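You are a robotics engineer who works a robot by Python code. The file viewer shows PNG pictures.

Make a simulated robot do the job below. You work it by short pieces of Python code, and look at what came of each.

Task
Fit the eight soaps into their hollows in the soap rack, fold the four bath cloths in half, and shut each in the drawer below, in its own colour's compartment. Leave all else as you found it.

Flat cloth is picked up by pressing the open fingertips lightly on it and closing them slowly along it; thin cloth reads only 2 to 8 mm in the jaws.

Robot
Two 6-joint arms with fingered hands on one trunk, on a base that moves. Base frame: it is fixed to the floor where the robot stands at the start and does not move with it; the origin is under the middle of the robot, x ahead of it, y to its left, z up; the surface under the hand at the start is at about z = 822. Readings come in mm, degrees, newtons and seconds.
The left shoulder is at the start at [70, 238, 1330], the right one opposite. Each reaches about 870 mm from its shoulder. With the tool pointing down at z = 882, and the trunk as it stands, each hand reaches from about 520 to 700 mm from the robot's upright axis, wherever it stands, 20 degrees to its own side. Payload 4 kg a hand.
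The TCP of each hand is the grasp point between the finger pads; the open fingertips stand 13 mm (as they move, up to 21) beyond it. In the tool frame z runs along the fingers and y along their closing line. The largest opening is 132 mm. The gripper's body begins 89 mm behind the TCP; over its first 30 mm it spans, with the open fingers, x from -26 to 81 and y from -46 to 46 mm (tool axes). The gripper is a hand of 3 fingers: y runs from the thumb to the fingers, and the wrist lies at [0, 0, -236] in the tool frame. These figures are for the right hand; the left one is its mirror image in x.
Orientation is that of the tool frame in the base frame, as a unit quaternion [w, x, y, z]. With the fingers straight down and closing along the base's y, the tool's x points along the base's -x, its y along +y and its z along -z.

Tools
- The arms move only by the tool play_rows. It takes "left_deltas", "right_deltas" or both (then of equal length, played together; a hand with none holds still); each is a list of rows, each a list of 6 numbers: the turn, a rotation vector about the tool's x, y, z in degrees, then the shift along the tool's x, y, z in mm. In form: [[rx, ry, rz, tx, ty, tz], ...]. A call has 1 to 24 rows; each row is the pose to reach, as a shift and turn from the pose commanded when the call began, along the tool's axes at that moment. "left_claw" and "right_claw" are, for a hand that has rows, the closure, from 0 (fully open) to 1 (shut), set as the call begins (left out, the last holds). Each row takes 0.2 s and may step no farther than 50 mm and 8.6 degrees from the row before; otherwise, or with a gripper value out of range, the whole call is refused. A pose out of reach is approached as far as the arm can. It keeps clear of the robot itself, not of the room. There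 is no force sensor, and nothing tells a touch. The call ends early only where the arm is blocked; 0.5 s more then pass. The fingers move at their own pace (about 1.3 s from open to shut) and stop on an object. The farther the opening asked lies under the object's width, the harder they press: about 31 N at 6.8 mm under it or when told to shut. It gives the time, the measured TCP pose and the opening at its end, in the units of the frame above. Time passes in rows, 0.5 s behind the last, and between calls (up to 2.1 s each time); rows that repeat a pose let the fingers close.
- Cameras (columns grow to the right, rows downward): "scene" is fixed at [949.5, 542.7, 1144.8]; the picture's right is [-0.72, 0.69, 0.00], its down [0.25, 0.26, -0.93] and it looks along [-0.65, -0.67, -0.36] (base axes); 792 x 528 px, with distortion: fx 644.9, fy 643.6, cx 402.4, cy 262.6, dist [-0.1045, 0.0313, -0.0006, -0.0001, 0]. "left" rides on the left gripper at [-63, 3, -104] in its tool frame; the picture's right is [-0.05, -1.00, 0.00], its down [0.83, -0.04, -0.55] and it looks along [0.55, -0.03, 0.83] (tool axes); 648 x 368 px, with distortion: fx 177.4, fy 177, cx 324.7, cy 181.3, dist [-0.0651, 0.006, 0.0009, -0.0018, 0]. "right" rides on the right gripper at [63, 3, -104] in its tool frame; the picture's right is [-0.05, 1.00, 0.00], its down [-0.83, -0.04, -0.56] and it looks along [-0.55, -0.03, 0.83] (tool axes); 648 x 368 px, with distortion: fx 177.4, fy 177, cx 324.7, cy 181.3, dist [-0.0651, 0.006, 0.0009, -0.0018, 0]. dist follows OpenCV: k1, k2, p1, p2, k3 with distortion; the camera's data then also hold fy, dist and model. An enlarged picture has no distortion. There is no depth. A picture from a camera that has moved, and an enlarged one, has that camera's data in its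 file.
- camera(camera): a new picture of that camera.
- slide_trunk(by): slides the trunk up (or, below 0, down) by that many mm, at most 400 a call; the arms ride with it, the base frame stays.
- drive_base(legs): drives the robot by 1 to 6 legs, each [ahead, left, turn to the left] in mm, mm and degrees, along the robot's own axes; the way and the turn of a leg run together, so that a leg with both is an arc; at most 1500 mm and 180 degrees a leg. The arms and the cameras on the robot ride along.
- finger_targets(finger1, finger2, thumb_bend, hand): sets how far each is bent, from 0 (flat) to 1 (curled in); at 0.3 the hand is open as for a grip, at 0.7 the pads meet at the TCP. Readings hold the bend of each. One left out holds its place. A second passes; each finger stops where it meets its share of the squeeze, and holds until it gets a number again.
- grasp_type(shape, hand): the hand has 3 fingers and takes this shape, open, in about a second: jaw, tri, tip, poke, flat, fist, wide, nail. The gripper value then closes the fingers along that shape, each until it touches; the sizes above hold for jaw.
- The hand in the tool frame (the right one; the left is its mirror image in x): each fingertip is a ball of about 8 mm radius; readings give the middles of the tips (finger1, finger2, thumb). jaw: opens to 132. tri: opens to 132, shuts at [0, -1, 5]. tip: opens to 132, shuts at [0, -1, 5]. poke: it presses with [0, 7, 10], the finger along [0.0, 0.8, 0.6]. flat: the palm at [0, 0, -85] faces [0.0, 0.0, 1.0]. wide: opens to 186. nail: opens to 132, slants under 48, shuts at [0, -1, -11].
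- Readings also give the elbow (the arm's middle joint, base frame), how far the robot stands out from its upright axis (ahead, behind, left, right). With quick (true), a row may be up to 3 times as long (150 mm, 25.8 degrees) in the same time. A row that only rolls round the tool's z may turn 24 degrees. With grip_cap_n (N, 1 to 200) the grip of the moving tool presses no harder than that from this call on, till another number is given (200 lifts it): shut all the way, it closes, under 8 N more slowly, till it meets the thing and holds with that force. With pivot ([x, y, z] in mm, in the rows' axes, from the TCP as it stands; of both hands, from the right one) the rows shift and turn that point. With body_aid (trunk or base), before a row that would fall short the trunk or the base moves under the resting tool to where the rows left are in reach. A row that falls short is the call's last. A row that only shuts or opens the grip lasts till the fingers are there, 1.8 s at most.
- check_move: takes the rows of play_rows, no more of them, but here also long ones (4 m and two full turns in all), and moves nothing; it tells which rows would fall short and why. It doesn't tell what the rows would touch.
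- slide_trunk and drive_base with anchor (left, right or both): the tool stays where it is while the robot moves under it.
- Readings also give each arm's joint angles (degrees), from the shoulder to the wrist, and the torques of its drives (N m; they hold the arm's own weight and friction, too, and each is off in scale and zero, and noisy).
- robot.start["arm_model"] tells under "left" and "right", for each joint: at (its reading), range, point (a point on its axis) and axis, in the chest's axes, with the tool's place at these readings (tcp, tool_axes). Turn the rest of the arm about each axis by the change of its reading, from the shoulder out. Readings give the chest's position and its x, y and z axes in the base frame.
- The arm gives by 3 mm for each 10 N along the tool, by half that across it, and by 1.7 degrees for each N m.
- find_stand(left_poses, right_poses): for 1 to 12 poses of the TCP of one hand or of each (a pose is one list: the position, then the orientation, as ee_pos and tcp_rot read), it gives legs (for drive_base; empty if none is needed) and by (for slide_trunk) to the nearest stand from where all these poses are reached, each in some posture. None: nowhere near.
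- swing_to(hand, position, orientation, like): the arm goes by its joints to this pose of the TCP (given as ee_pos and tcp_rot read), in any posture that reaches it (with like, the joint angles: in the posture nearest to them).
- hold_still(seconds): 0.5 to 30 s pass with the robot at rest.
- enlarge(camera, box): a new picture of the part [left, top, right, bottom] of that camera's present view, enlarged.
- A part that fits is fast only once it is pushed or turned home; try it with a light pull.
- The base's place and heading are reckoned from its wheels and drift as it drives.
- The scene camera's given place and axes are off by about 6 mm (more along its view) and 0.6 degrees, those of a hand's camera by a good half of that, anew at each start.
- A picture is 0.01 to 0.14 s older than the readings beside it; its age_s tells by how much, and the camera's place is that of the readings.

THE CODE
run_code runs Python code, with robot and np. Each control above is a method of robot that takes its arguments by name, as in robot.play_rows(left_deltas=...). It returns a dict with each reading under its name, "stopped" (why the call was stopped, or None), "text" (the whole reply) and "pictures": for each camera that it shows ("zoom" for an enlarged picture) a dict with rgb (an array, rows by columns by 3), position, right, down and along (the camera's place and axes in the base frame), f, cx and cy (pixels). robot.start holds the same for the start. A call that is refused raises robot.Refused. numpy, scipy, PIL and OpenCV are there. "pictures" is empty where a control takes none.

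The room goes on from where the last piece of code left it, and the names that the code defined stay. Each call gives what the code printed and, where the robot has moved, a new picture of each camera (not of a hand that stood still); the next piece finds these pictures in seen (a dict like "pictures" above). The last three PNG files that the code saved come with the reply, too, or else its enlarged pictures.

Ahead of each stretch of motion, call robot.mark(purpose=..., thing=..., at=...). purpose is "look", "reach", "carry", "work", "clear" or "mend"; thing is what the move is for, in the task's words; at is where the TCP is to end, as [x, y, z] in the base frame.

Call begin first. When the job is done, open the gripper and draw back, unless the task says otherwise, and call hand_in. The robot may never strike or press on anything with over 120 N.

Request:
begin()

```text
The code runs in /workdir/runs/start0.
time_s: 0.0
left_ee_pos: [520.9, 337.1, 919.3]
left_tcp_rot: [-0.001, 0.0, 1.0, -0.001]
left_finger_gap: 131.8
left_shape: jaw
left_bend: [0.3, 0.3, 0.3]
left_fingertips: [[-12.3, 73.9, 5.6], [11.6, 74.0, 5.4], [0.1, -75.5, 4.3]]
left_joint angles: [22.9, 16.6, 0.0, 90.6, 16.7, -113.3, 90.2]
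left_joint torques: [12.22, 3.8, -0.54, 6.07, -0.02, 0.06, -0.09]
left_elbow: [219.5, 329.1, 1058.2]
right_ee_pos: [619.3, -50.3, 928.4]
right_tcp_rot: [-0.001, 0.001, 1.0, -0.001]
right_finger_gap: 132.0
right_shape: jaw
right_bend: [0.3, 0.3, 0.3]
right_fingertips: [[12.1, 73.9, 5.3], [-12.1, 74.0, 5.2], [-0.1, -74.9, 4.5]]
right_joint angles: [46.5, -20.2, 0.0, 51.4, -14.0, -99.3, -77.3]
right_joint torques: [16.47, -4.75, 0.01, 4.93, 0.19, 0.02, 0.0]
right_elbow: [309.6, -130.0, 1146.1]
trunk travel left (down, up): [-775.0, 165.0]
robot x, y, heading: [-2.0, -0.8, -0.1]
stands out: [663.0, 235.0, 421.0, 307.0]
chest position: [4.1, 1.4, 1329.9]
chest axes: [[1.0, 0.0, -0.0031], [0.0, 1.0, -0.0009], [0.0031, 0.0009, 1.0]]
at 0 s; pictures: scene, right, left
```

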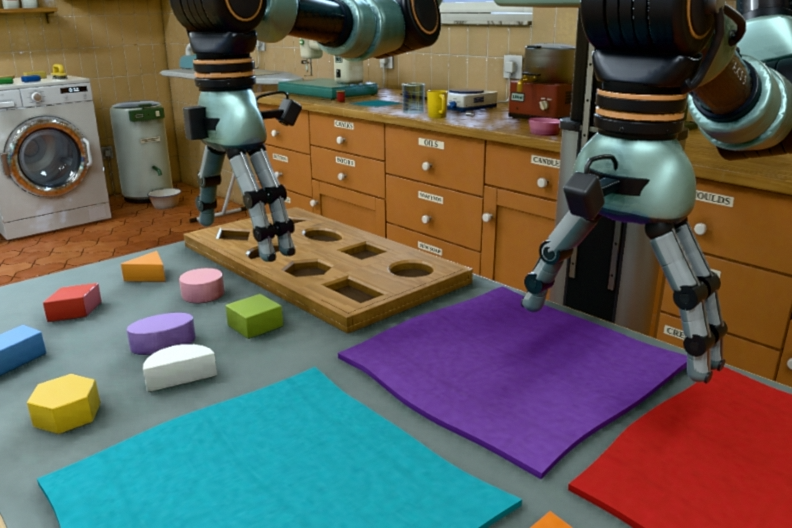

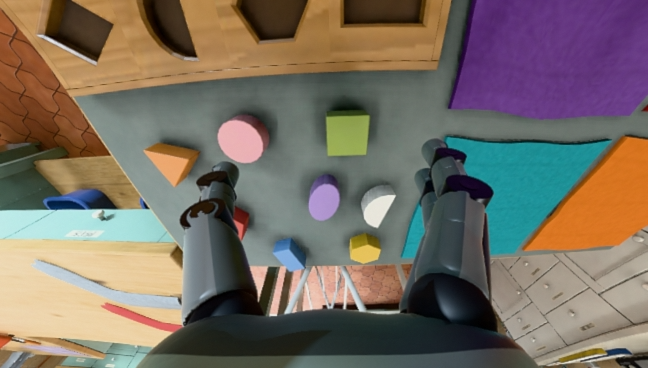

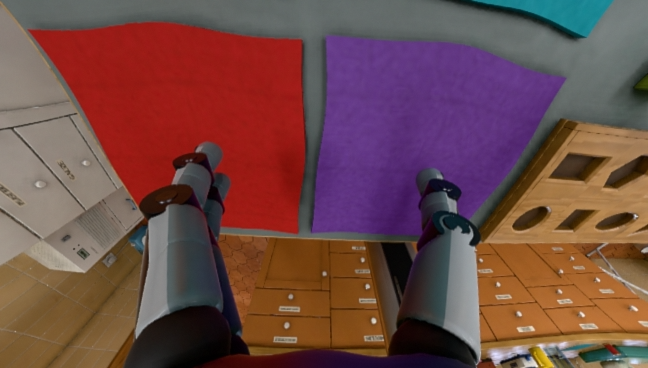

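```python
import json, cv2
from PIL import Image
s=robot.start
for k,v in s.items():
    if k=='pictures':
        for c,p in v.items():
            print(c,{kk:(vv if kk!='rgb' else vv.shape) for kk,vv in p.items()})
    else: print(k,':',v)
print([m for m in dir(robot) if not m.startswith('_')])
```

```text
stopped : None
text : time_s: 0.0
left_ee_pos: [520.9, 337.1, 919.3]
left_tcp_rot: [-0.001, 0.0, 1.0, -0.001]
left_finger_gap: 131.8
left_shape: jaw
left_bend: [0.3, 0.3, 0.3]
left_fingertips: [[-12.3, 73.9, 5.6], [11.6, 74.0, 5.4], [0.1, -75.5, 4.3]]
left_joint angles: [22.9, 16.6, 0.0, 90.6, 16.7, -113.3, 90.2]
left_joint torques: [12.22, 3.8, -0.54, 6.07, -0.02, 0.06, -0.09]
left_elbow: [219.5, 329.1, 1058.2]
right_ee_pos: [619.3, -50.3, 928.4]
right_tcp_rot: [-0.001, 0.001, 1.0, -0.001]
right_finger_gap: 132.0
right_shape: jaw
right_bend: [0.3, 0.3, 0.3]
right_fingertips: [[12.1, 73.9, 5.3], [-12.1, 74.0, 5.2], [-0.1, -74.9, 4.5]]
right_joint angles: [46.5, -20.2, 0.0, 51.4, -14.0, -99.3, -77.3]
right_joint torques: [16.47, -4.75, 0.01, 4.93, 0.19, 0.02, 0.0]
right_elbow: [309.6, -130.0, 1146.1]
trunk travel left (down, up): [-775.0, 165.0]
robot x, y, heading: [-2.0, -0.8, -0.1]
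stands out: [663.0, 235.0, 421.0, 307.0]
chest position: [4.1, 1.4, 1329.9]
chest axes: [[1.0, 0.0, -0.0031], [0.0, 1.0, -0.0009], [0.0031, 0.0009, 1.0]]
time_s : 0.0
left_ee_pos : [520.9, 337.1, 919.3]
left_tcp_rot : [-0.001, 0.0, 1.0, -0.001]
left_finger_gap : 131.8
left_shape : jaw
left_bend : [0.3, 0.3, 0.3]
left_fingertips : [[-12.3, 73.9, 5.6], [11.6, 74.0, 5.4], [0.1, -75.5, 4.3]]
left_joint angles : [22.9, 16.6, 0.0, 90.6, 16.7, -113.3, 90.2]
left_joint torques : [12.22, 3.8, -0.54, 6.07, -0.02, 0.06, -0.09]
left_elbow : [219.5, 329.1, 1058.2]
right_ee_pos : [619.3, -50.3, 928.4]
right_tcp_rot : [-0.001, 0.001, 1.0, -0.001]
right_finger_gap : 132.0
right_shape : jaw
right_bend : [0.3, 0.3, 0.3]
right_fingertips : [[12.1, 73.9, 5.3], [-12.1, 74.0, 5.2], [-0.1, -74.9, 4.5]]
right_joint angles : [46.5, -20.2, 0.0, 51.4, -14.0, -99.3, -77.3]
right_joint torques : [16.47, -4.75, 0.01, 4.93, 0.19, 0.02, 0.0]
right_elbow : [309.6, -130.0, 1146.1]
trunk travel left (down, up) : [-775.0, 165.0]
robot x, y, heading : [-2.0, -0.8, -0.1]
stands out : [663.0, 235.0, 421.0, 307.0]
chest position : [4.1, 1.4, 1329.9]
chest axes : [[1.0, 0.0, -0.0031], [0.0, 1.0, -0.0009], [0.0031, 0.0009, 1.0]]
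scene {'position': array([ 949.5,  542.7, 1144.8]), 'right': array([-0.7221,  0.6918,  0.    ]), 'down': array([ 0.2492,  0.2602, -0.9328]), 'along': array([-0.6453, -0.6736, -0.3603]), 'f': 644.9, 'cx': 402.4, 'cy': 262.6, 'fy': 643.6, 'dist': array([-1.045e-01,  3.130e-02, -6.000e-04, -1.000e-04,  0.000e+00]), 'model': 'radial', 'age_s': 0.049, 'rgb': (528, 792, 3)}
right {'position': array([ 556. ,  -48.2, 1033.4]), 'right': array([ 0.0539,  0.9986, -0.0011]), 'down': array([ 0.8312, -0.0442,  0.5542]), 'along': array([ 0.5533, -0.0307, -0.8324]), 'f': 177.4, 'cx': 324.7, 'cy': 181.3, 'fy': 177.0, 'dist': array([-0.0651,  0.006 ,  0.0009, -0.0018,  0.    ]), 'model': 'radial', 'age_s': 0.048, 'rgb': (368, 648, 3)}
left {'position': array([ 584.6,  342.2, 1022.1]), 'right': array([ 0.0522, -0.9987,  0.0015]), 'down': array([-0.8304, -0.0426,  0.5556]), 'along': array([-0.5548, -0.0302, -0.8315]), 'f': 177.4, 'cx': 324.7, 'cy': 181.3, 'fy': 177.0, 'dist': array([-0.0651,  0.006 ,  0.0009, -0.0018,  0.    ]), 'model': 'radial', 'age_s': 0.031, 'rgb': (368, 648, 3)}
arm_model : {'left': {'at': [22.91, 16.64, 0.0, 90.56, 16.71, -113.33, 90.17], 'range': [[-66.0, 170.0], [-23.0, 147.0], [0.0, 0.0], [2.0, 144.0], [-164.0, 164.0], [-115.0, 115.0], [-172.0, 172.0]], 'point': [[65.9, 166.6, 0.8], [65.9, 236.4, 0.9], [102.0, 264.1, -83.9], [213.8, 328.5, -269.8], [317.8, 336.8, -255.6], [514.4, 336.1, -169.7], [514.6, 336.1, -224.7]], 'axis': [[0.0, -1.0, -0.0009], [0.9199, -0.0004, 0.3921], [0.0, 0.0, 0.0], [0.1123, -0.9579, -0.2644], [-0.9162, 0.0032, -0.4007], [-0.003, -1.0, -0.001], [-0.005, -0.001, 1.0]], 'slides': [False, False, False, False, False, False, False], 'tcp': [515.6, 336.3, -406.0], 'tool_axes': [[-1.0, 0.0001, -0.005], [0.0001, 1.0, 0.001], [0.005, 0.001, -1.0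]]}, 'right': {'at': [46.53, -20.21, 0.0, 51.37, -13.96, -99.33, -77.31], 'range': [[-66.0, 170.0], [-23.0, 147.0], [0.0, 0.0], [2.0, 144.0], [-164.0, 164.0], [-115.0, 115.0], [-172.0, 172.0]], 'point': [[65.9, -169.1, 0.5], [65.9, -238.9, 0.4], [131.6, -205.6, -61.4], [305.3, -128.0, -184.0], [405.6, -98.2, -195.8], [612.0, -52.0, -159.9], [612.3, -51.9, -214.9]], 'axis': [[0.0, -1.0, -0.0009], [-0.6858, 0.0007, -0.7278], [0.0, 0.0, 0.0], [0.2514, -0.9382, -0.2377], [0.9621, 0.2155, 0.167], [0.2185, -0.9758, 0.0002], [0.0049, 0.0009, -1.0]], 'slides': [False, False, False, False, False, False, False], 'tcp': [613.2, -51.7, -396.3], 'tool_axes': [[-1.0, 0.0012, -0.0049], [0.0012, 1.0, 0.001], [0.0049, 0.0009, -1.0]]}}
['Refused', 'start']
at 0 s; pictures: none, as the robot has not moved
```

```python
from scipy.spatial.transform import Rotation as Rot
import numpy as np, cv2, os
np.set_printoptions(precision=1,suppress=True,linewidth=160)
def save(a,name,scale=1):
    a=np.asarray(a).astype(np.uint8)
    if scale!=1: a=cv2.resize(a,None,fx=scale,fy=scale,interpolation=cv2.INTER_CUBIC)
    Image.fromarray(a).save(name)
def camK(p):
    K=np.array([[p['f'],0,p['cx']],[0,p.get('fy',p['f']),p['cy']],[0,0,1.]])
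    d=np.array(p.get('dist',np.zeros(5)) if p.get('dist',None) is not None else np.zeros(5),float)
    return K,d
def camR(p):
    return np.stack([p['right'],p['down'],p['along']],1).astype(float)
def rays(p,uv):
    K,d=camK(p)
    uv=np.asarray(uv,float).reshape(-1,1,2)
    n=cv2.undistortPointsIter(uv,K,d,None,None,(cv2.TERM_CRITERIA_COUNT|cv2.TERM_CRITERIA_EPS,100,1e-10)).reshape(-1,2)
    r=np.c_[n,np.ones(len(n))]@camR(p).T
    return r/np.linalg.norm(r,axis=1,keepdims=True)
def onz(p,uv,z):
    r=rays(p,uv); o=np.asarray(p['position'],float)
    return o+r*((z-o[2])/r[:,2])[:,None]
def proj(p,P):
    K,d=camK(p)
    P=(np.asarray(P,float).reshape(-1,3)-np.asarray(p['position'],float))@camR(p)
    uv,_=cv2.projectPoints(P,np.zeros(3),np.zeros(3),K,d)
    return uv.reshape(-1,2)
def ortho(p,x0,x1,y0,y1,z,res=1.0):
    # picture: up=+x, left=+y
    xs=np.arange(x1,x0,-res); ys=np.arange(y1,y0,-res)
    X,Y=np.meshgrid(xs,ys,indexing='ij')
    P=np.c_[X.ravel(),Y.ravel(),np.full(X.size,z)]
    Pc=(P-np.asarray(p['position'],float))@camR(p)
    K,d=camK(p)
    x=Pc[:,0]/Pc[:,2];y=Pc[:,1]/Pc[:,2];r2=x*x+y*y
    k=1+d[0]*r2+d[1]*r2*r2+d[4]*r2**3
    xd=x*k+2*d[2]*x*y+d[3]*(r2+2*x*x); yd=y*k+d[2]*(r2+2*y*y)+2*d[3]*x*y
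    u=K[0,0]*xd+K[0,2]; v=K[1,1]*yd+K[1,2]
    bad=(Pc[:,2]<=1)|(r2>9)
    u[bad]=-100
    return cv2.remap(p['rgb'],u.reshape(X.shape).astype(np.float32),v.reshape(X.shape).astype(np.float32),cv2.INTER_CUBIC)
def grid(im,x0,x1,y0,y1,res,step=50):
    im=im.copy()
    for x in np.arange(np.ceil(x0/step)*step,x1,step):
        r=int(round((x1-x)/res)); cv2.line(im,(0,r),(12,r),(255,255,255),1); cv2.putText(im,str(int(x)),(14,r+4),0,0.4,(255,255,255),1)
        for y in np.arange(np.ceil(y0/step)*step,y1,step):
            c=int(round((y1-y)/res)); cv2.drawMarker(im,(c,r),(255,255,255),cv2.MARKER_CROSS,5,1)
    for y in np.arange(np.ceil(y0/step)*step,y1,step):
        c=int(round((y1-y)/res)); cv2.line(im,(c,0),(c,12),(255,255,255),1); cv2.putText(im,str(int(y)),(c-12,24),0,0.4,(255,255,255),1)
    return im
P0=robot.start['pictures']
b=(300,1050,-450,750)
for c in ['scene','right','left']:
    save(grid(ortho(P0[c],*b,822,1.0),*b,1.0),f'o_{c}.png')
```

```text
at 0 s; pictures: o_scene.png, o_right.png, o_left.png
```

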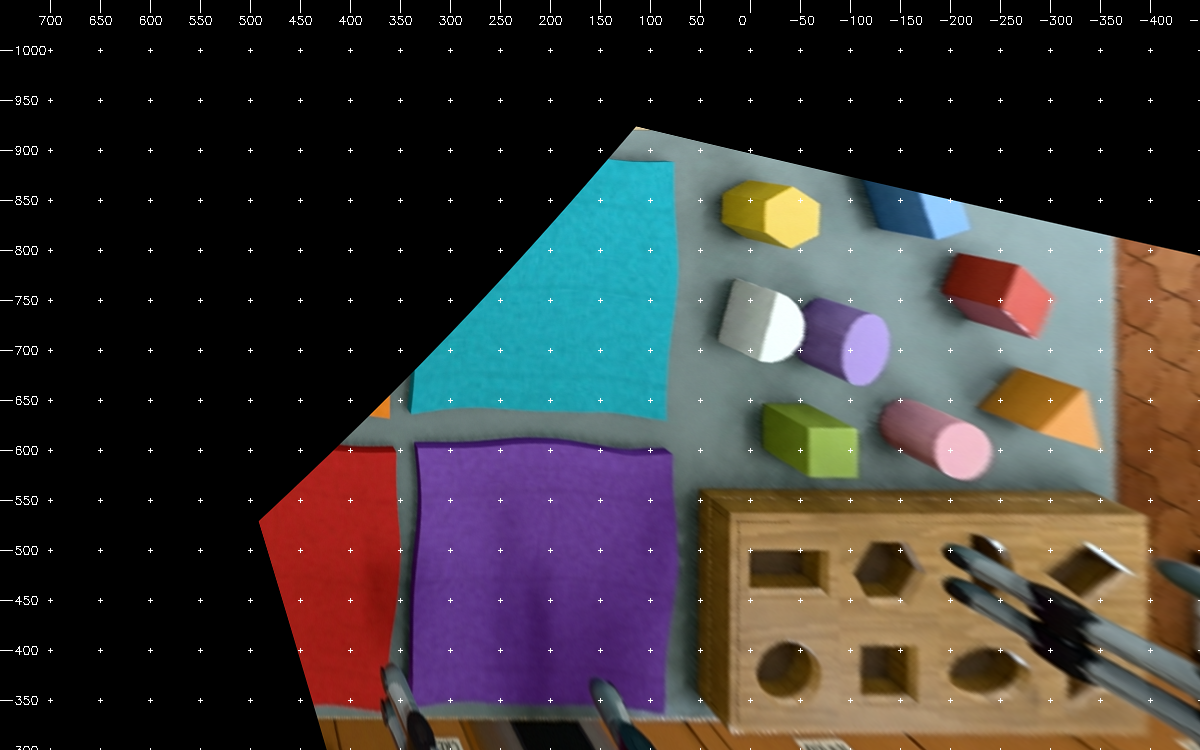

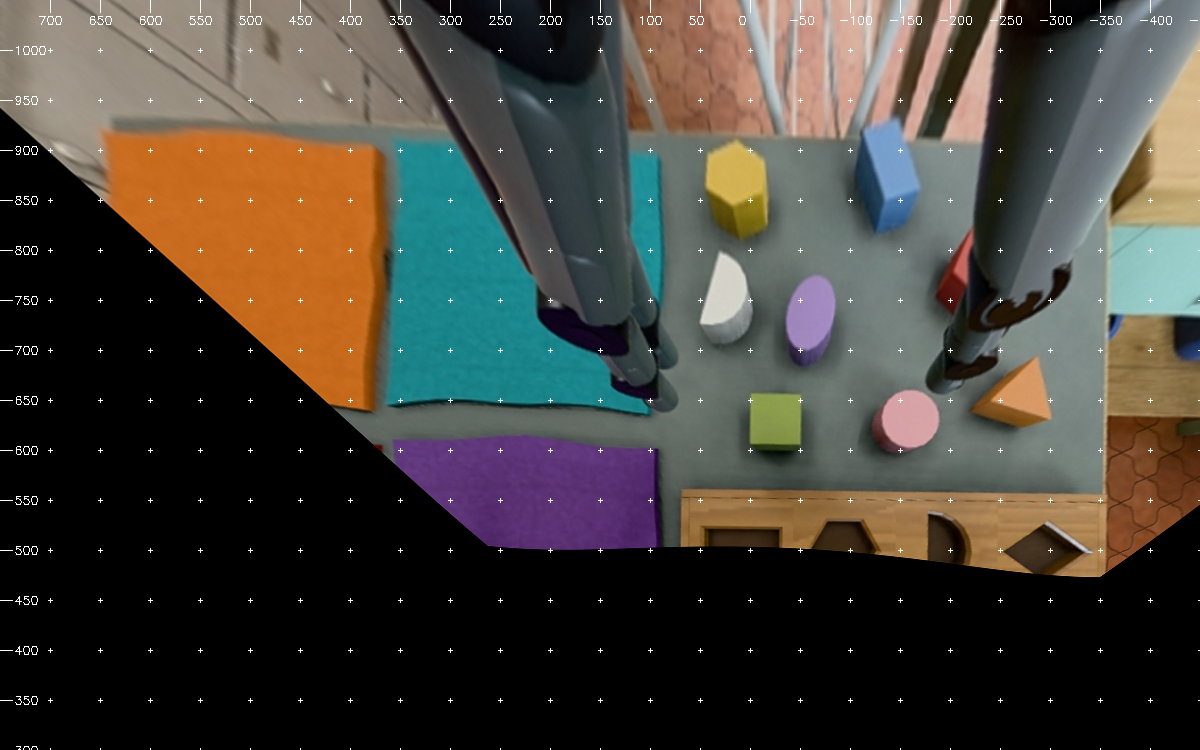

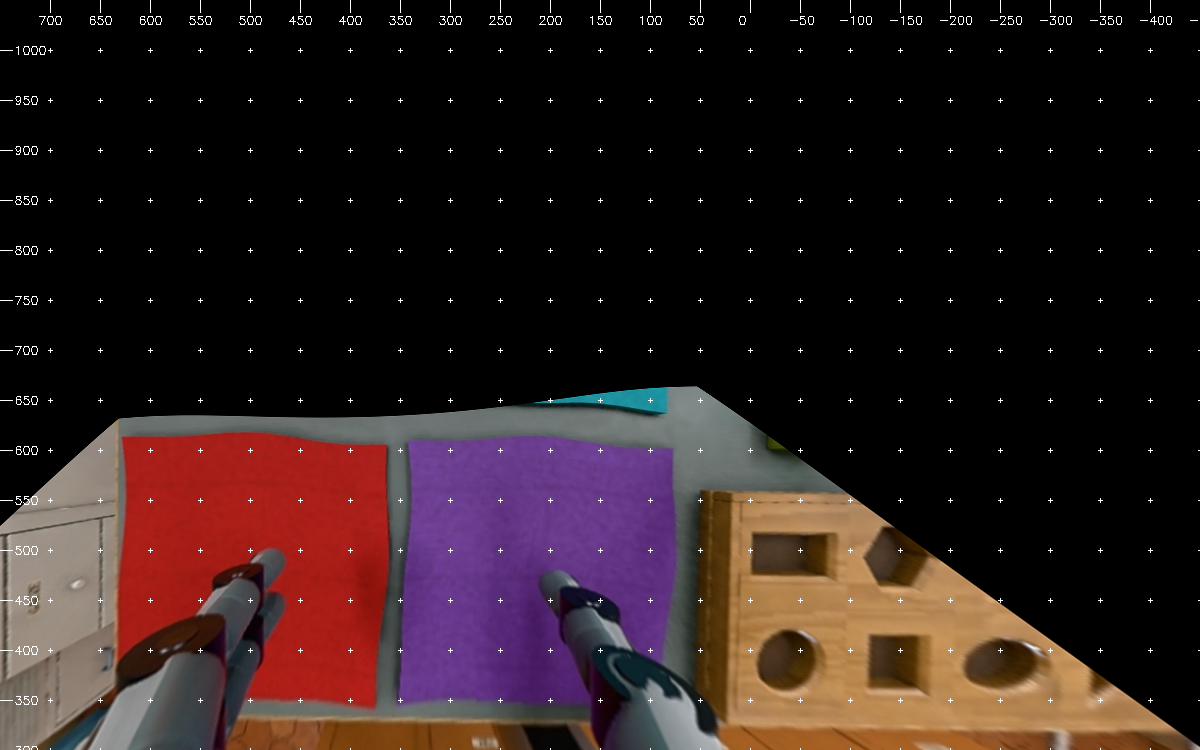

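```python
Z={}
def zoom(cam,box):
    r=robot.enlarge(camera=cam,box=list(box)); p=r['pictures']['zoom']; return p
Z['rack']=zoom('scene',(170,190,490,345))
Z['soaps']=zoom('scene',(0,235,300,445))
Z['lrack']=zoom('left',(470,100,648,260))
for k,p in Z.items(): print(k,{kk:(vv if kk!='rgb' else vv.shape) for kk,vv in p.items()})
```

```text
rack {'position': array([ 949.5,  542.7, 1144.8]), 'right': array([-0.7,  0.7,  0. ]), 'down': array([ 0.2,  0.3, -0.9]), 'along': array([-0.6, -0.7, -0.4]), 'f': 1576.7, 'cx': 576.8, 'cy': 249.4, 'age_s': 0.049, 'rgb': (524, 792, 3)}
soaps {'position': array([ 949.5,  542.7, 1144.8]), 'right': array([-0.7,  0.7,  0. ]), 'down': array([ 0.2,  0.3, -0.9]), 'along': array([-0.6, -0.7, -0.4]), 'f': 1532.7, 'cx': 1019.0, 'cy': 67.8, 'age_s': 0.049, 'rgb': (524, 792, 3)}
lrack {'position': array([ 584.6,  342.2, 1022.1]), 'right': array([ 0.1, -1. ,  0. ]), 'down': array([-0.8, -0. ,  0.6]), 'along': array([-0.6, -0. , -0.8]), 'f': 335.7, 'cx': -109.1, 'cy': 191.2, 'age_s': 0.031, 'rgb': (372, 648, 3)}
at 0 s; pictures: 002_zoom.png, 003_zoom.png, 004_zoom.png
```

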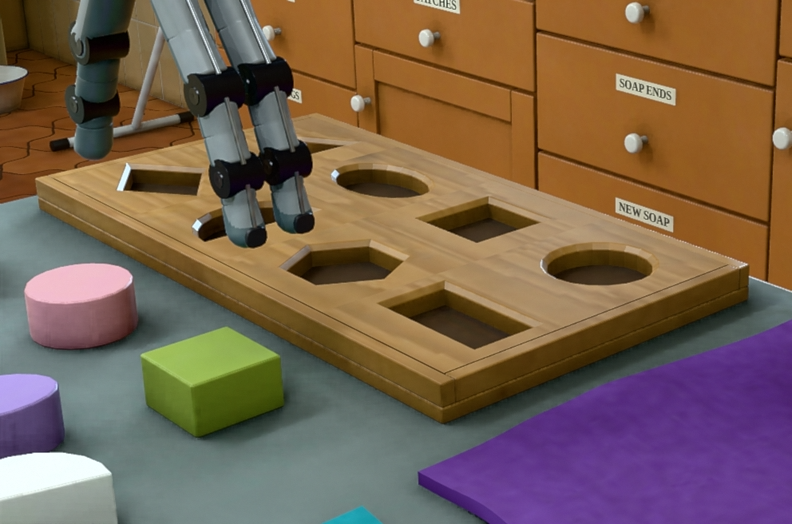

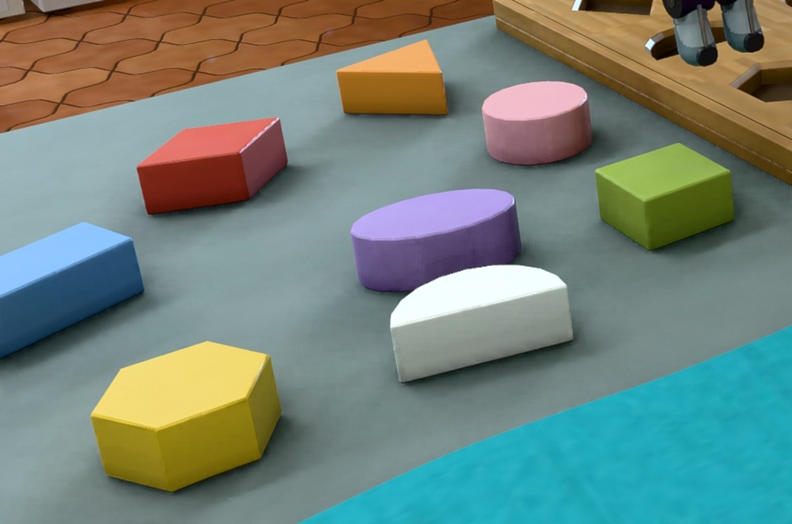

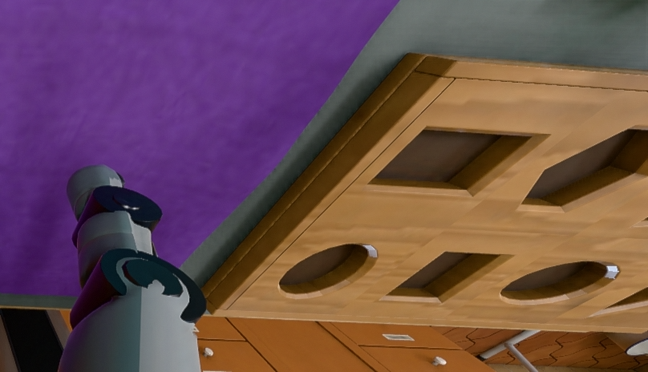

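```python
import time
np.set_printoptions(precision=2,suppress=True,linewidth=160)
t=time.time()
p=zoom('right',(290,90,398,151)); print(time.time()-t)
print({kk:(np.round(vv,5).tolist() if kk!='rgb' else vv.shape) for kk,vv in p.items()})
t=time.time()
p2=zoom('scene',(200,280,332,368)); print(time.time()-t)
print({kk:(np.round(vv,5).tolist() if kk!='rgb' else vv.shape) for kk,vv in p2.items()})
print(os.cpu_count())
```

```text
1.32420015335083
{'position': [556.0, -48.2, 1033.4], 'right': [0.0539, 0.9986, -0.0011], 'down': [0.8312, -0.0442, 0.5542], 'along': [0.5533, -0.0307, -0.8324], 'f': 1030.4, 'cx': 206.3, 'cy': 549.2, 'age_s': 0.048, 'rgb': (372, 648, 3)}
1.8527672290802002
{'position': [949.5, 542.7, 1144.8], 'right': [-0.7221, 0.6918, 0.0], 'down': [0.2492, 0.2602, -0.9328], 'along': [-0.6453, -0.6736, -0.3603], 'f': 3772.4, 'cx': 1201.8, 'cy': -102.5, 'age_s': 0.049, 'rgb': (524, 792, 3)}
2
at 0 s; pictures: 005_zoom.png, 006_zoom.png
```

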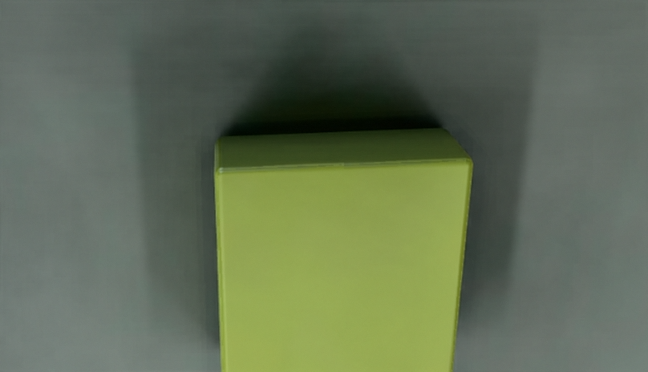

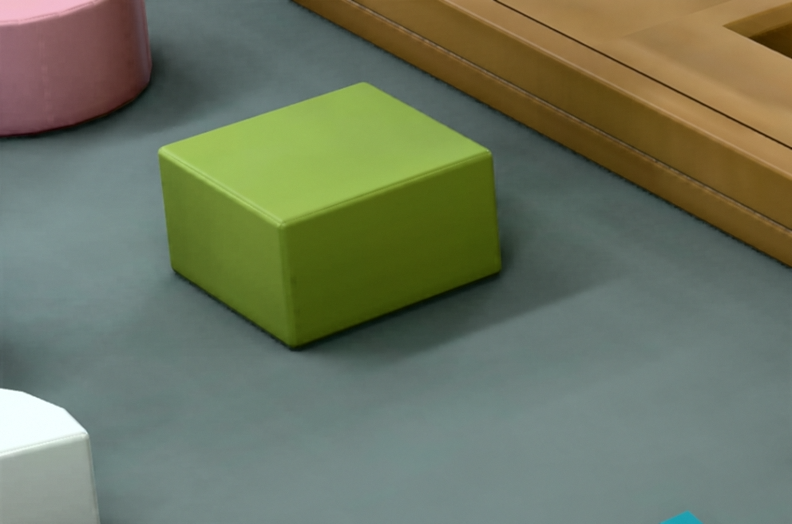

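```python
SZ={'scene':(792,528),'left':(648,368),'right':(648,368)}
def hires(cam,box=None,zf=3.0):
    W,H=SZ[cam]
    if box is None: box=(0,0,W,H)
    l,t,r,b=[float(v) for v in box]
    l=max(l,0);t=max(t,0);r=min(r,W);b=min(b,H)
    tw,th=W/zf,H/zf
    nx=max(1,int(np.ceil((r-l-tw)/(tw*0.9)-1e-6))+1); ny=max(1,int(np.ceil((b-t-th)/(th*0.9)-1e-6))+1)
    xs=np.linspace(l,r-tw,nx) if nx>1 else [np.clip((l+r-tw)/2,0,W-tw)]
    ys=np.linspace(t,b-th,ny) if ny>1 else [np.clip((t+b-th)/2,0,H-th)]
    tiles=[zoom(cam,(int(round(x)),int(round(y)),int(round(x+tw)),int(round(y+th)))) for y in ys for x in xs]
    if len(tiles)==1:
        v=dict(tiles[0]); v['cam']=cam; return v
    F=max(p['f'] for p in tiles)
    ex=[((0-p['cx'])/p['f'],(0-p['cy'])/p['f'],(p['rgb'].shape[1]-1-p['cx'])/p['f'],(p['rgb'].shape[0]-1-p['cy'])/p['f']) for p in tiles]
    ex=np.array(ex); x0,y0=ex[:,0].min(),ex[:,1].min(); x1,y1=ex[:,2].max(),ex[:,3].max()
    Wn,Hn=int((x1-x0)*F)+1,int((y1-y0)*F)+1
    cx,cy=-x0*F,-y0*F
    acc=np.zeros((Hn,Wn,3),np.float32); ws=np.zeros((Hn,Wn),np.float32)
    for p in tiles:
        s=F/p['f']; M=np.array([[s,0,cx-s*p['cx']],[0,s,cy-s*p['cy']]])
        h,w=p['rgb'].shape[:2]
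        wx=np.minimum(np.arange(w),np.arange(w)[::-1]);wy=np.minimum(np.arange(h),np.arange(h)[::-1])
        wt=(np.minimum.outer(wy,wx).clip(0,25).astype(np.float32)/25)**2+1e-4
        a=cv2.warpAffine(p['rgb'].astype(np.float32),M,(Wn,Hn),flags=cv2.INTER_CUBIC,borderMode=cv2.BORDER_REPLICATE)
        wv=cv2.warpAffine(wt,M,(Wn,Hn),flags=cv2.INTER_LINEAR)
        acc+=a*wv[...,None]; ws+=wv
    im=(acc/np.maximum(ws,1e-6)[...,None]).clip(0,255).astype(np.uint8)
    p=tiles[0]
    return dict(rgb=im,position=p['position'],right=p['right'],down=p['down'],along=p['along'],f=F,cx=cx,cy=cy,cam=cam)
V={}
t=time.time()
V['s0']=hires('scene',(0,190,792,528),4.0)
V['r0']=hires('right',(30,0,648,290),4.0)
V['l0']=hires('left',(0,0,648,260),4.0)
print(time.time()-t,[v['rgb'].shape for v in V.values()])
b=(320,920,-370,110)
save(grid(ortho(V['s0'],*b,843,0.5),*b,0.5),'a.png')
save(grid(ortho(V['r0'],*b,850,0.5),*b,0.5),'b.png')
```

```text
88.82158136367798 [(1413, 3308, 3), (1424, 2955, 3), (1281, 3077, 3)]
at 0 s; pictures: a.png, b.png
```

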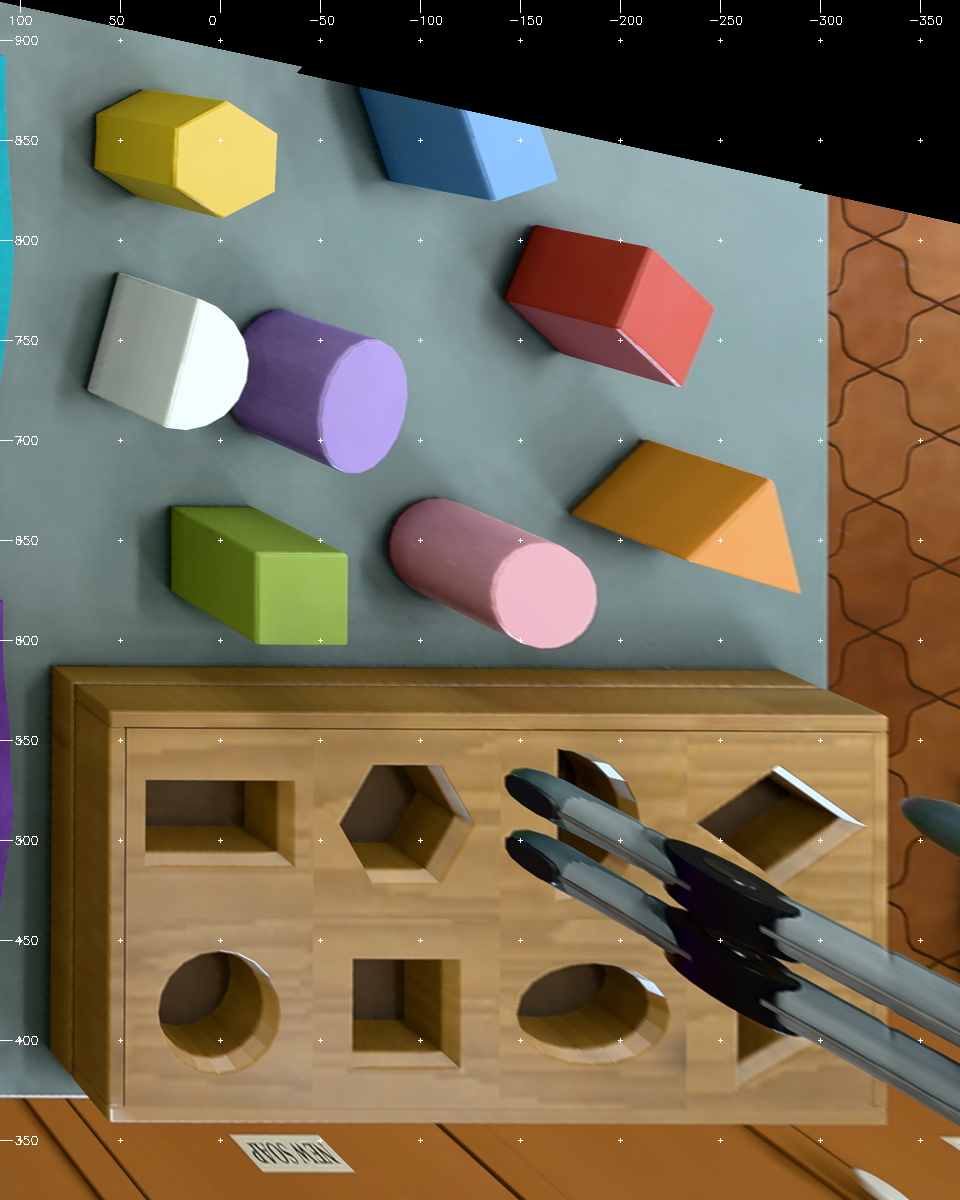

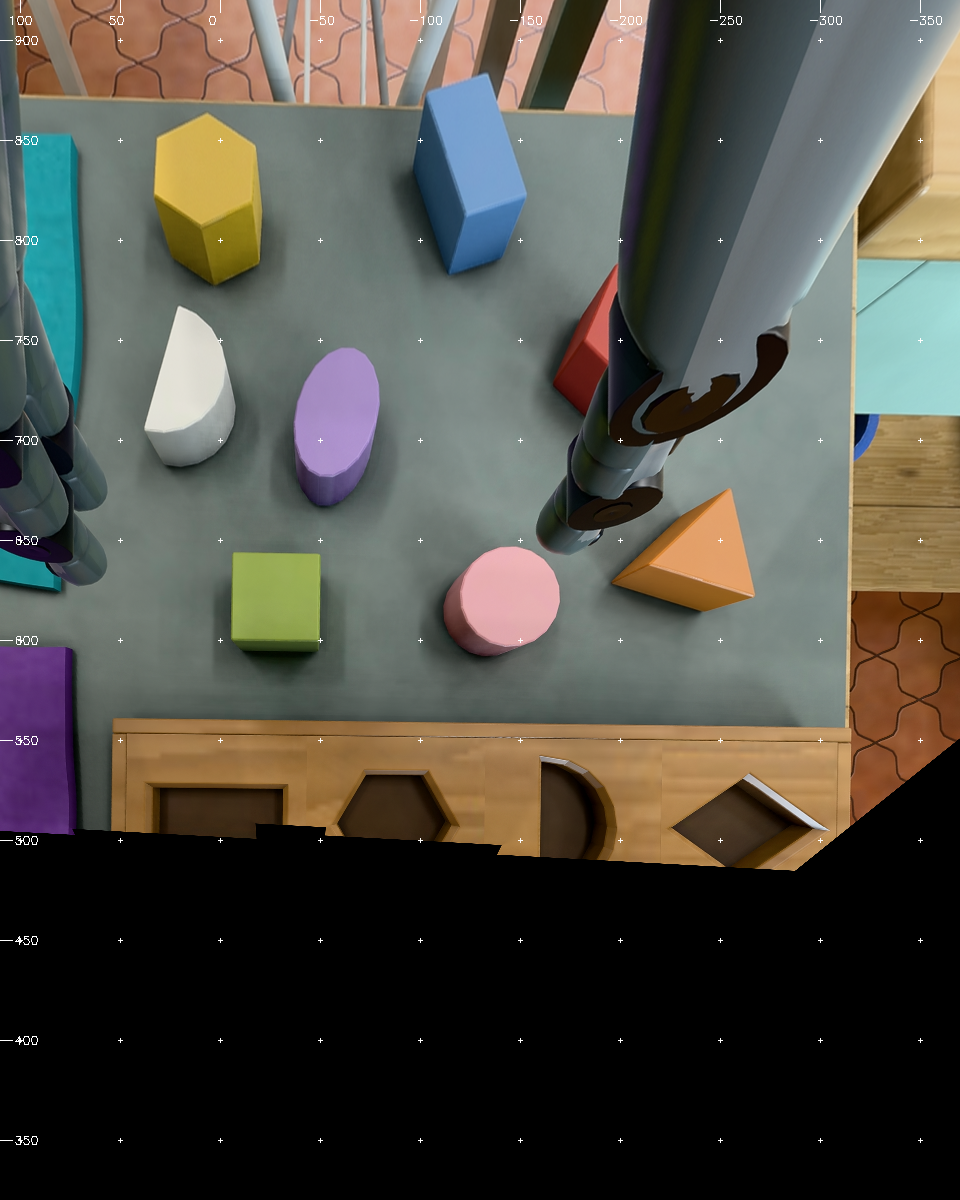

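```python
b=(320,670,-370,110)
save(grid(ortho(V['l0'],*b,843,0.5),*b,0.5),'a.png')
b=(310,670,50,650)
save(grid(ortho(V['l0'],*b,826,0.5),*b,0.5),'b.png')
b=(310,930,50,520)
save(grid(ortho(V['s0'],*b,826,0.5),*b,0.5),'c.png')
```

```text
at 0 s; pictures: a.png, b.png, c.png
```

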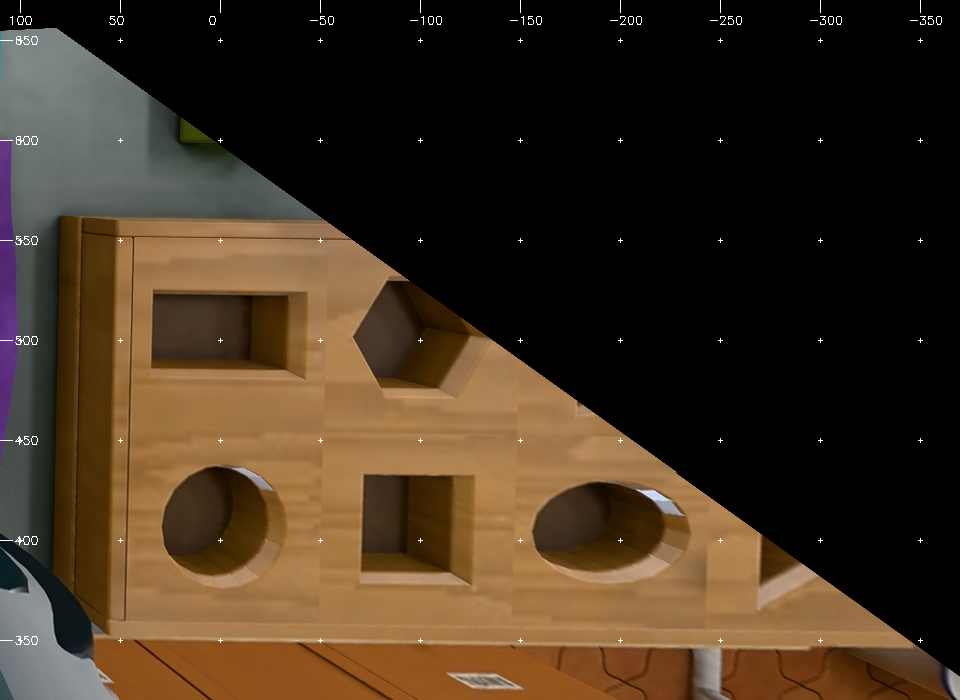

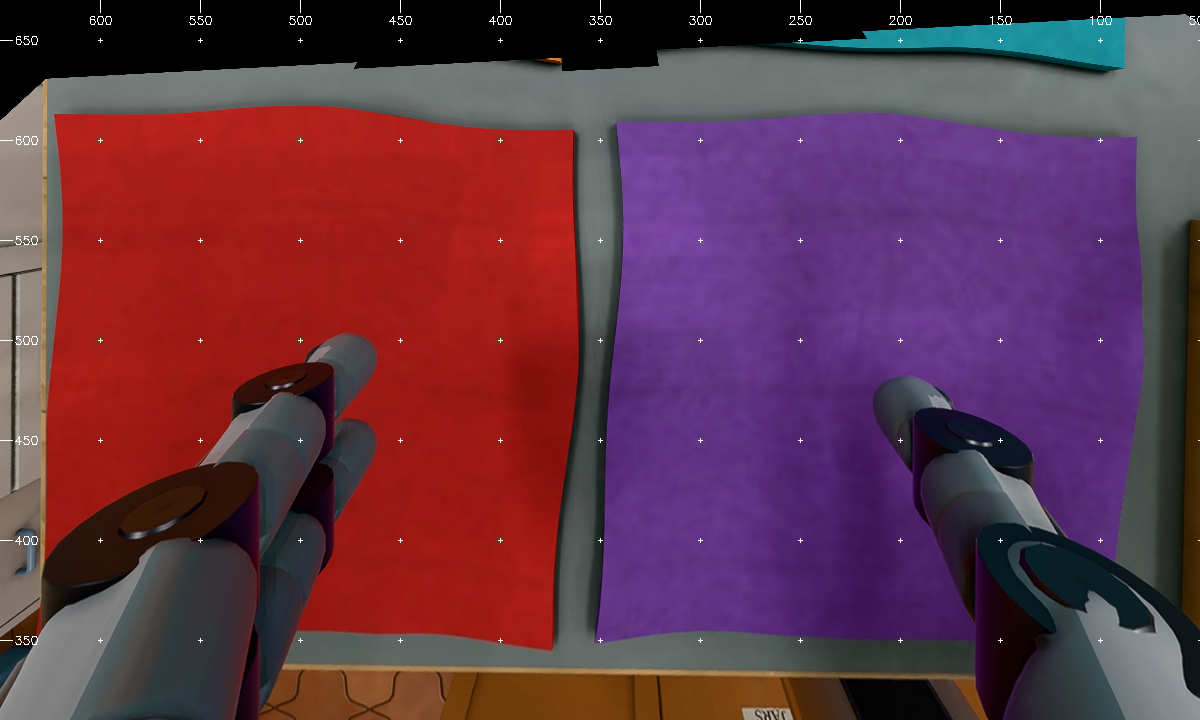

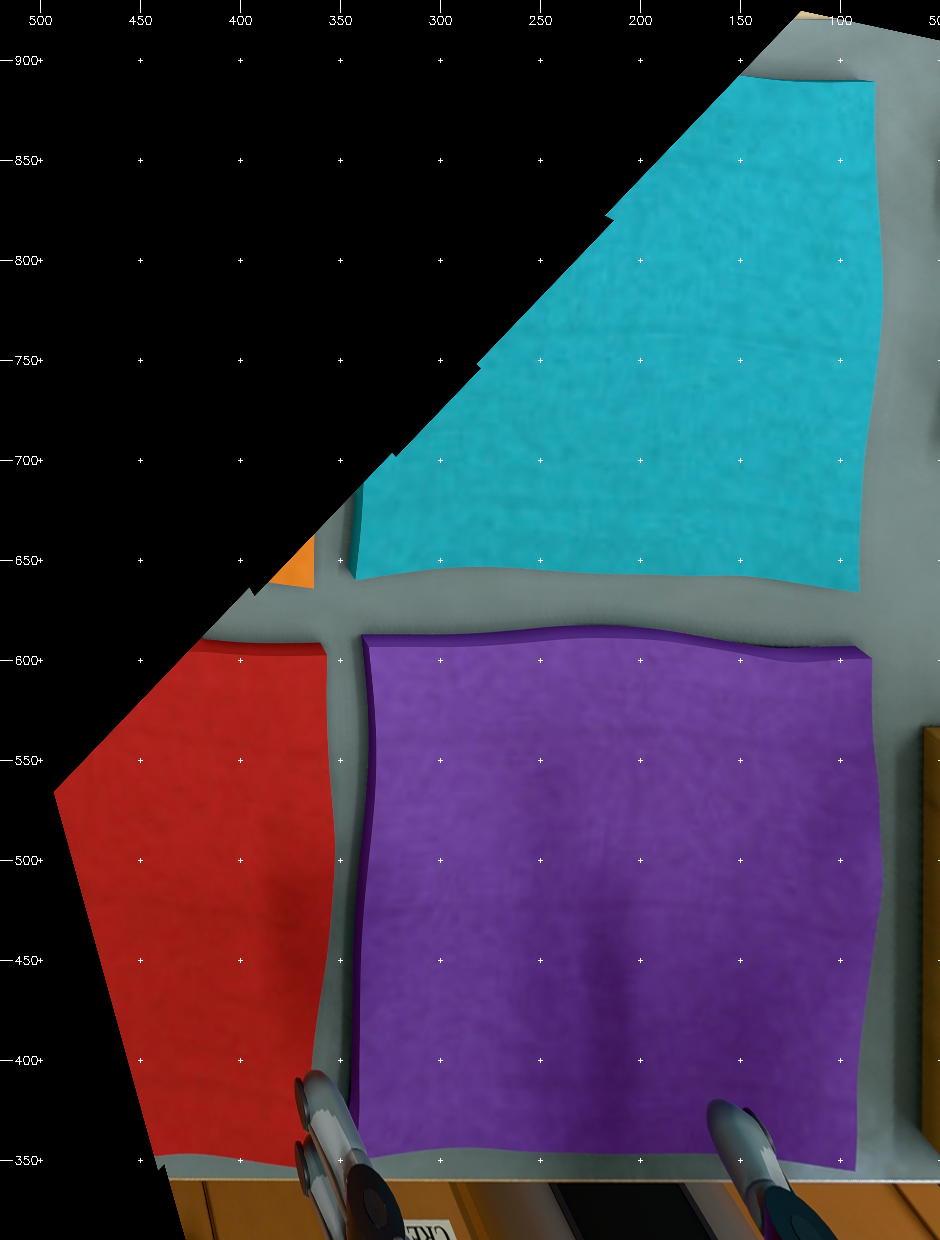

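```python
from scipy.optimize import least_squares
def o2uv(v,b,z,res,pts):
    return {k:proj(v,[b[1]-r*res,b[3]-c*res,z])[0] for k,(c,r) in pts.items()}
bs=(320,920,-370,110)
OBS={}
OBS['s0']=o2uv(V['s0'],bs,843,.5,dict(R_ofl=(109,712),R_ofr=(887,717),R_onl=(110,1121),R_onr=(887,1125),R_ifl=(125,728),R_inl=(125,1105),
 T_rfl=(51,666),T_rfr=(777,670),T_rnl=(50,1046),R_rect_fl=(146,780),R_rect_fr=(295,781),R_rect_nr=(295,866),R_rect_nl=(146,865),
 R_hex_fl=(373,765),R_hex_fr=(440,765),R_hex_r=(474,824),R_hex_nr=(440,883),R_hex_nl=(373,882),R_hex_l=(340,824),R_half_f=(558,749),R_half_n=(557,900),
 R_dia_l=(696,825),R_dia_f=(778,766),R_dia_r=(865,826),R_sq_fl=(353,958),R_sq_fr=(461,959),R_sq_nr=(461,1068),R_sq_nl=(353,1067),R_tri_nl=(736,1088),
 S_g_fl=(258,552),S_g_fr=(347,553),S_g_nr=(347,645),S_g_nl=(257,644),T_g_fl=(171,507),T_g_nl=(171,591),T_g_fr=(251,507),
 S_y_f=(226,100),S_y_fr=(277,133),S_y_nr=(275,191),S_y_n=(224,217),S_y_nl=(174,186),S_y_fl=(176,127),S_b_nl=(494,201),S_b_nr=(557,180),T_b_nl=(389,180),
 S_r_f=(651,247),S_r_r=(714,309),S_r_n=(682,387),S_r_l=(617,329),T_r_l=(505,300),T_r_f=(533,225),S_o_f=(772,479),S_o_nr=(801,594),S_o_l=(689,561),T_o_l=(571,512),T_o_f=(642,439),
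 S_w_f=(198,297),S_w_n=(167,427),T_w_f=(119,272),T_w_n=(87,389)))
OBS['r0']=o2uv(V['r0'],bs,850,.5,dict(R_ofl=(113,718),R_ofr=(851,729),R_ifl=(126,733),R_rect_fl=(146,783),R_rect_fr=(288,785),R_hex_fl=(364,770),R_hex_fr=(428,770),R_hex_r=(458,826),R_hex_l=(331,824),
 R_half_f=(540,756),R_dia_l=(670,827),R_dia_f=(749,774),R_dia_r=(828,830),S_g_fl=(233,552),S_g_fr=(321,554),S_g_nr=(321,641),S_g_nl=(231,640),T_g_nr=(318,652),T_g_nl=(244,650),
 S_y_f=(207,113),S_y_fr=(256,146),S_y_nr=(255,198),S_y_n=(203,226),S_y_nl=(154,193),S_y_fl=(156,139),T_y_n=(215,285),S_b_fl=(426,92),S_b_fr=(487,72),S_b_nr=(527,196),S_b_nl=(465,216),T_b_nl=(450,275),
 S_o_f=(729,488),S_o_nr=(755,598),S_o_l=(647,566),T_o_l=(612,583),T_o_nr=(703,611),S_w_f=(178,306),S_w_n=(145,430),T_r_l=(554,386)))
OBS['l0']=o2uv(V['l0'],(320,670,-370,110),843,.5,dict(R_ofl=(118,219),R_onl=(108,637),R_ifl=(134,237),R_inl=(126,620),T_rfl=(60,216),R_rect_fl=(153,290),R_rect_fr=(308,292),R_rect_nr=(307,379),R_rect_nl=(151,376),
 R_hex_l=(353,338),R_hex_fl=(388,279),R_hex_nl=(385,397),R_hex_nr=(456,398),R_sq_fl=(362,474),R_sq_fr=(475,475),R_sq_nr=(474,586),R_sq_nl=(360,584),R_tri_nl=(757,609),R_half_n=(577,417),T_g_nl=(180,142)))
OBS['l0'].update(o2uv(V['l0'],(310,670,50,650),826,.5,dict(C_p_fl=(617,123),C_p_fr=(1137,137),C_p_nl=(596,642),C_r_fr=(573,130),C_r_fl=(54,114),C_r_nr=(553,650))))
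OBS['s0'].update(o2uv(V['s0'],(310,930,50,520),826,.5,dict(C_p_fl=(369,647),C_p_fr=(872,659),C_p_nr=(855,1171),C_r_fr=(327,655),C_t_nl=(356,579),C_t_nr=(859,592),C_t_fr=(875,82),C_o_nr=(314,588))))
def corr(v,c):
    # c: rotvec (deg) and shift (mm) in the camera's own axes
    R=camR(v); U,_,Vt=np.linalg.svd(R); R=U@Vt
    R2=R@Rot.from_rotvec(np.radians(c[:3])).as_matrix()
    w=dict(v); w['position']=np.asarray(v['position'],float)+R@c[3:6]; w['right'],w['down'],w['along']=R2.T
    return w
def pin(v,P):
    Pc=(np.asarray(P,float).reshape(-1,3)-v['position'])@camR(v)
    return np.c_[v['f']*Pc[:,0]/Pc[:,2]+v['cx'],v['f']*Pc[:,1]/Pc[:,2]+v['cy']],Pc
def key(k): return k[2:] if (k[0] in 'ST' and k[3]=='_') else k
names=sorted({key(k) for o in OBS.values() for k in o})
z0=dict(T=822,R=845,S=850,C=827)
xy0={}
for vn,o in OBS.items():
    for k,uv in o.items(): xy0[key(k)]=onz(V[vn],uv,z0[k[0]])[0,:2]
def unpack(x):
    return dict(s0=x[0:6],r0=x[6:12],l0=x[12:18]),dict(zip('TRSC',x[18:22])),dict(zip(names,x[22:].reshape(-1,2)))
def res(x):
    C,zz,xy=unpack(x); out=[]
    for vn,o in OBS.items():
        v=corr(V[vn],C[vn]); P=np.array([[*xy[key(k)],zz[k[0]]] for k in o]); uv,Pc=pin(v,P)
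        out.append(((uv-np.array(list(o.values())))*(Pc[:,2:]/v['f'])/0.4).ravel())
    out+= [C['s0']/[.4,.4,.4,4,4,7],C['r0']/[.25,.25,.25,2,2,3],C['l0']/[.25,.25,.25,2,2,3],[(zz['T']-822)/1.5]]
    return np.concatenate(out)
x0=np.r_[np.zeros(18),822,845,850,827,np.array([xy0[n] for n in names]).ravel()]
sol=least_squares(res,x0,loss='soft_l1')
C,zz,xy=unpack(sol.x); print(C,zz,np.sqrt(np.mean(sol.fun**2)))
for n in names: print(n,xy[n],end='; ')
```

```text
{'s0': array([-0.02,  0.12,  0.39,  4.36,  0.57, -0.53]), 'r0': array([ 0.19, -0.53, -0.21,  0.18,  0.22, -2.67]), 'l0': array([-0.27, -0.03, -0.05,  0.89, -2.78,  4.78])} {'T': np.float64(822.6762111774694), 'R': np.float64(841.9451523429224), 'S': np.float64(847.50837266196), 'C': np.float64(827.5685878752151)} 0.7732224782920011
C_o_nr [636.4  368.18]; C_p_fl [606.53 340.8 ]; C_p_fr [599.64  90.47]; C_p_nl [354.98 350.83]; C_p_nr [346.55 101.46]; C_r_fl [610.66 612.17]; C_r_fr [603.09 361.92]; C_r_nr [351.05 371.68]; C_t_fr [885.75  85.83]; C_t_nl [640.68 347.27]; C_t_nr [632.27  96.49]; R_dia_f [ 528.88 -280.95]; R_dia_l [ 500.53 -238.14]; R_dia_r [ 498.75 -323.99]; R_half_f [ 538.83 -168.62]; R_half_n [ 463.48 -167.02]; R_hex_fl [531.23 -74.68]; R_hex_fr [ 531.5 -108.8]; R_hex_l [502.59 -57.24]; R_hex_nl [473.19 -73.61]; R_hex_nr [ 472.7  -107.92]; R_hex_r [ 501.87 -125.02]; R_ifl [551.48  50.18]; R_inl [363.61  52.16]; R_ofl [559.71  57.36]; R_ofr [ 552.97 -336.41]; R_onl [355.33  60.53]; R_onr [ 349.51 -332.58]; R_rect_fl [525.29  40.03]; R_rect_fr [524.31 -35.05]; R_rect_nl [483.27  40.73]; R_rect_nr [481.95 -35.03]; R_sq_fl [435.43 -62.89]; R_sq_fr [ 434.88 -117.8 ]; R_sq_nl [381.37 -62.41]; R_sq_nr [ 380.46 -117.67]; R_tri_nl [ 369.2  -256.28]; T_rfl [559.12  57.74]; T_rfr [ 553.84 -333.06]; T_rnl [358.27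  60.68]; b_fl [ 879.04 -106.43]; b_fr [ 889.65 -137.76]; b_nl [ 816.63 -127.26]; b_nr [ 826.73 -158.43]; g_fl [643.96  -7.34]; g_fr [643.12 -51.99]; g_nl [599.08  -6.76]; g_nr [598.26 -51.43]; o_f [ 677.77 -263.46]; o_l [ 638.23 -222.37]; o_nr [ 621.59 -277.3 ]; r_f [ 792.87 -205.05]; r_l [ 752.61 -188.64]; r_n [ 723.95 -219.94]; r_r [ 762.36 -236.53]; w_f [769.36  20.24]; w_n [706.25  37.16]; y_f [867.01   5.34]; y_fl [853.8   31.08]; y_fr [850.6  -19.57]; y_n [809.47   7.68]; y_nl [824.96  32.13]; y_nr [822.16 -18.88];
at 0 s; pictures: none, as the robot has not moved
```

```python
AM=robot.start['arm_model']
JI=[0,1,3,4,5,6]
class Arm:
    def __init__(s,h):
        m=AM[h]; s.h=h
        s.q0=np.array(m['at'])[JI]; s.rng=np.array(m['range'])[JI]; s.pt=np.array(m['point'])[JI]
        ax=np.array(m['axis'])[JI]; s.ax=ax/np.linalg.norm(ax,axis=1,keepdims=True)
        s.tcp=np.array(m['tcp']); R=np.array(m['tool_axes']).T; U,_,Vt=np.linalg.svd(R); s.R=U@Vt
    def fk(s,q,full=False):
        R=np.eye(3); t=np.zeros(3); pts=[];axs=[]
        for i in range(6):
            pts.append(R@s.pt[i]+t); axs.append(R@s.ax[i])
            a=s.ax[i]; th=np.radians(q[i]-s.q0[i]); K=np.array([[0,-a[2],a[1]],[a[2],0,-a[0]],[-a[1],a[0],0]])
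            Ri=np.eye(3)+np.sin(th)*K+(1-np.cos(th))*K@K
            t=t+R@(s.pt[i]-Ri@s.pt[i]); R=R@Ri
        p=R@s.tcp+t; Rt=R@s.R
        return (p,Rt,np.array(pts),np.array(axs)) if full else (p,Rt)
    def ik(s,p,R,q,it=60):
        q=np.array(q,float)
        for k in range(it):
            pc,Rc,pts,axs=s.fk(q,True)
            e=np.r_[p-pc,200*Rot.from_matrix(R@Rc.T).as_rotvec()]
            if np.linalg.norm(e)<0.05: break
            J=np.r_[np.cross(axs,pc-pts).T,200*axs.T]
            dq=np.degrees(np.linalg.solve(J.T@J+25*np.eye(6),J.T@e)); m=np.abs(dq).max()
            if m>20: dq*=20/m
            q=np.clip(q+dq,s.rng[:,0],s.rng[:,1])
        return q,np.linalg.norm(e)
    def margin(s,q): return np.minimum(q-s.rng[:,0],s.rng[:,1]-q)
ARM={h:Arm(h) for h in('left','right')}
def Rz(a): return Rot.from_euler('z',a,degrees=True).as_matrix()
RD=np.array([[-1,0,0],[0,1,0],[0,0,-1.]])
def down(yaw=0,tilt=0,tdir=0):
    # tool down turned by yaw about world z; tilt: fingers lean toward the world direction tdir
    ax=np.array([np.sin(np.radians(tdir)),-np.cos(np.radians(tdir)),0])
    return Rot.from_rotvec(ax*np.radians(tilt)).as_matrix()@Rz(yaw)@RD
A=ARM['right']
print(down(0,20,0)[:,2])
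for h in ARM:
    a=ARM[h]; print(h,np.linalg.norm(a.pt[2]-a.pt[1]),np.linalg.norm(a.pt[4]-a.pt[2]))
for trunk in (165,80,0,-100,-200):
    print('trunk',trunk)
    ch=np.array([4.1,1.4,1330+trunk])
    for y in (40,-50,-150,-280,-400):
        ok=[]
        for x in range(200,860,10):
            q,e=A.ik(np.array([x,y,850])-ch,down(0),A.q0)
            if e<1: ok.append(x)
        print('  y',y,(ok[0],ok[-1],len(ok)) if ok else None)
```

```text
[ 0.34  0.   -0.94]
left 321.92438553175805 316.91975324993547
right 321.892109254017 316.8938308014216
trunk 165
  y 40 None
  y -50 (420, 520, 11)
  y -150 (200, 550, 36)
  y -280 (200, 560, 37)
  y -400 (200, 530, 34)
trunk 80
  y 40 None
  y -50 (500, 580, 9)
  y -150 (290, 610, 33)
  y -280 (200, 620, 43)
  y -400 (200, 590, 40)
trunk 0
  y 40 None
  y -50 (550, 630, 9)
  y -150 (380, 650, 28)
  y -280 (200, 660, 47)
  y -400 (260, 630, 38)
trunk -100
  y 40 None
  y -50 (590, 660, 8)
  y -150 (560, 680, 13)
  y -280 (570, 690, 13)
  y -400 (340, 670, 34)
trunk -200
  y 40 None
  y -50 (620, 680, 7)
  y -150 (650, 700, 6)
  y -280 (660, 700, 5)
  y -400 (370, 680, 10)
at 0 s; pictures: none, as the robot has not moved
```

```python
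z1=zoom('scene',(420,0,792,400))
z2=zoom('left',(180,200,520,368))
z3=zoom('right',(0,130,330,368))
```

```text
at 0 s; pictures: 062_zoom.png, 063_zoom.png, 064_zoom.png
```

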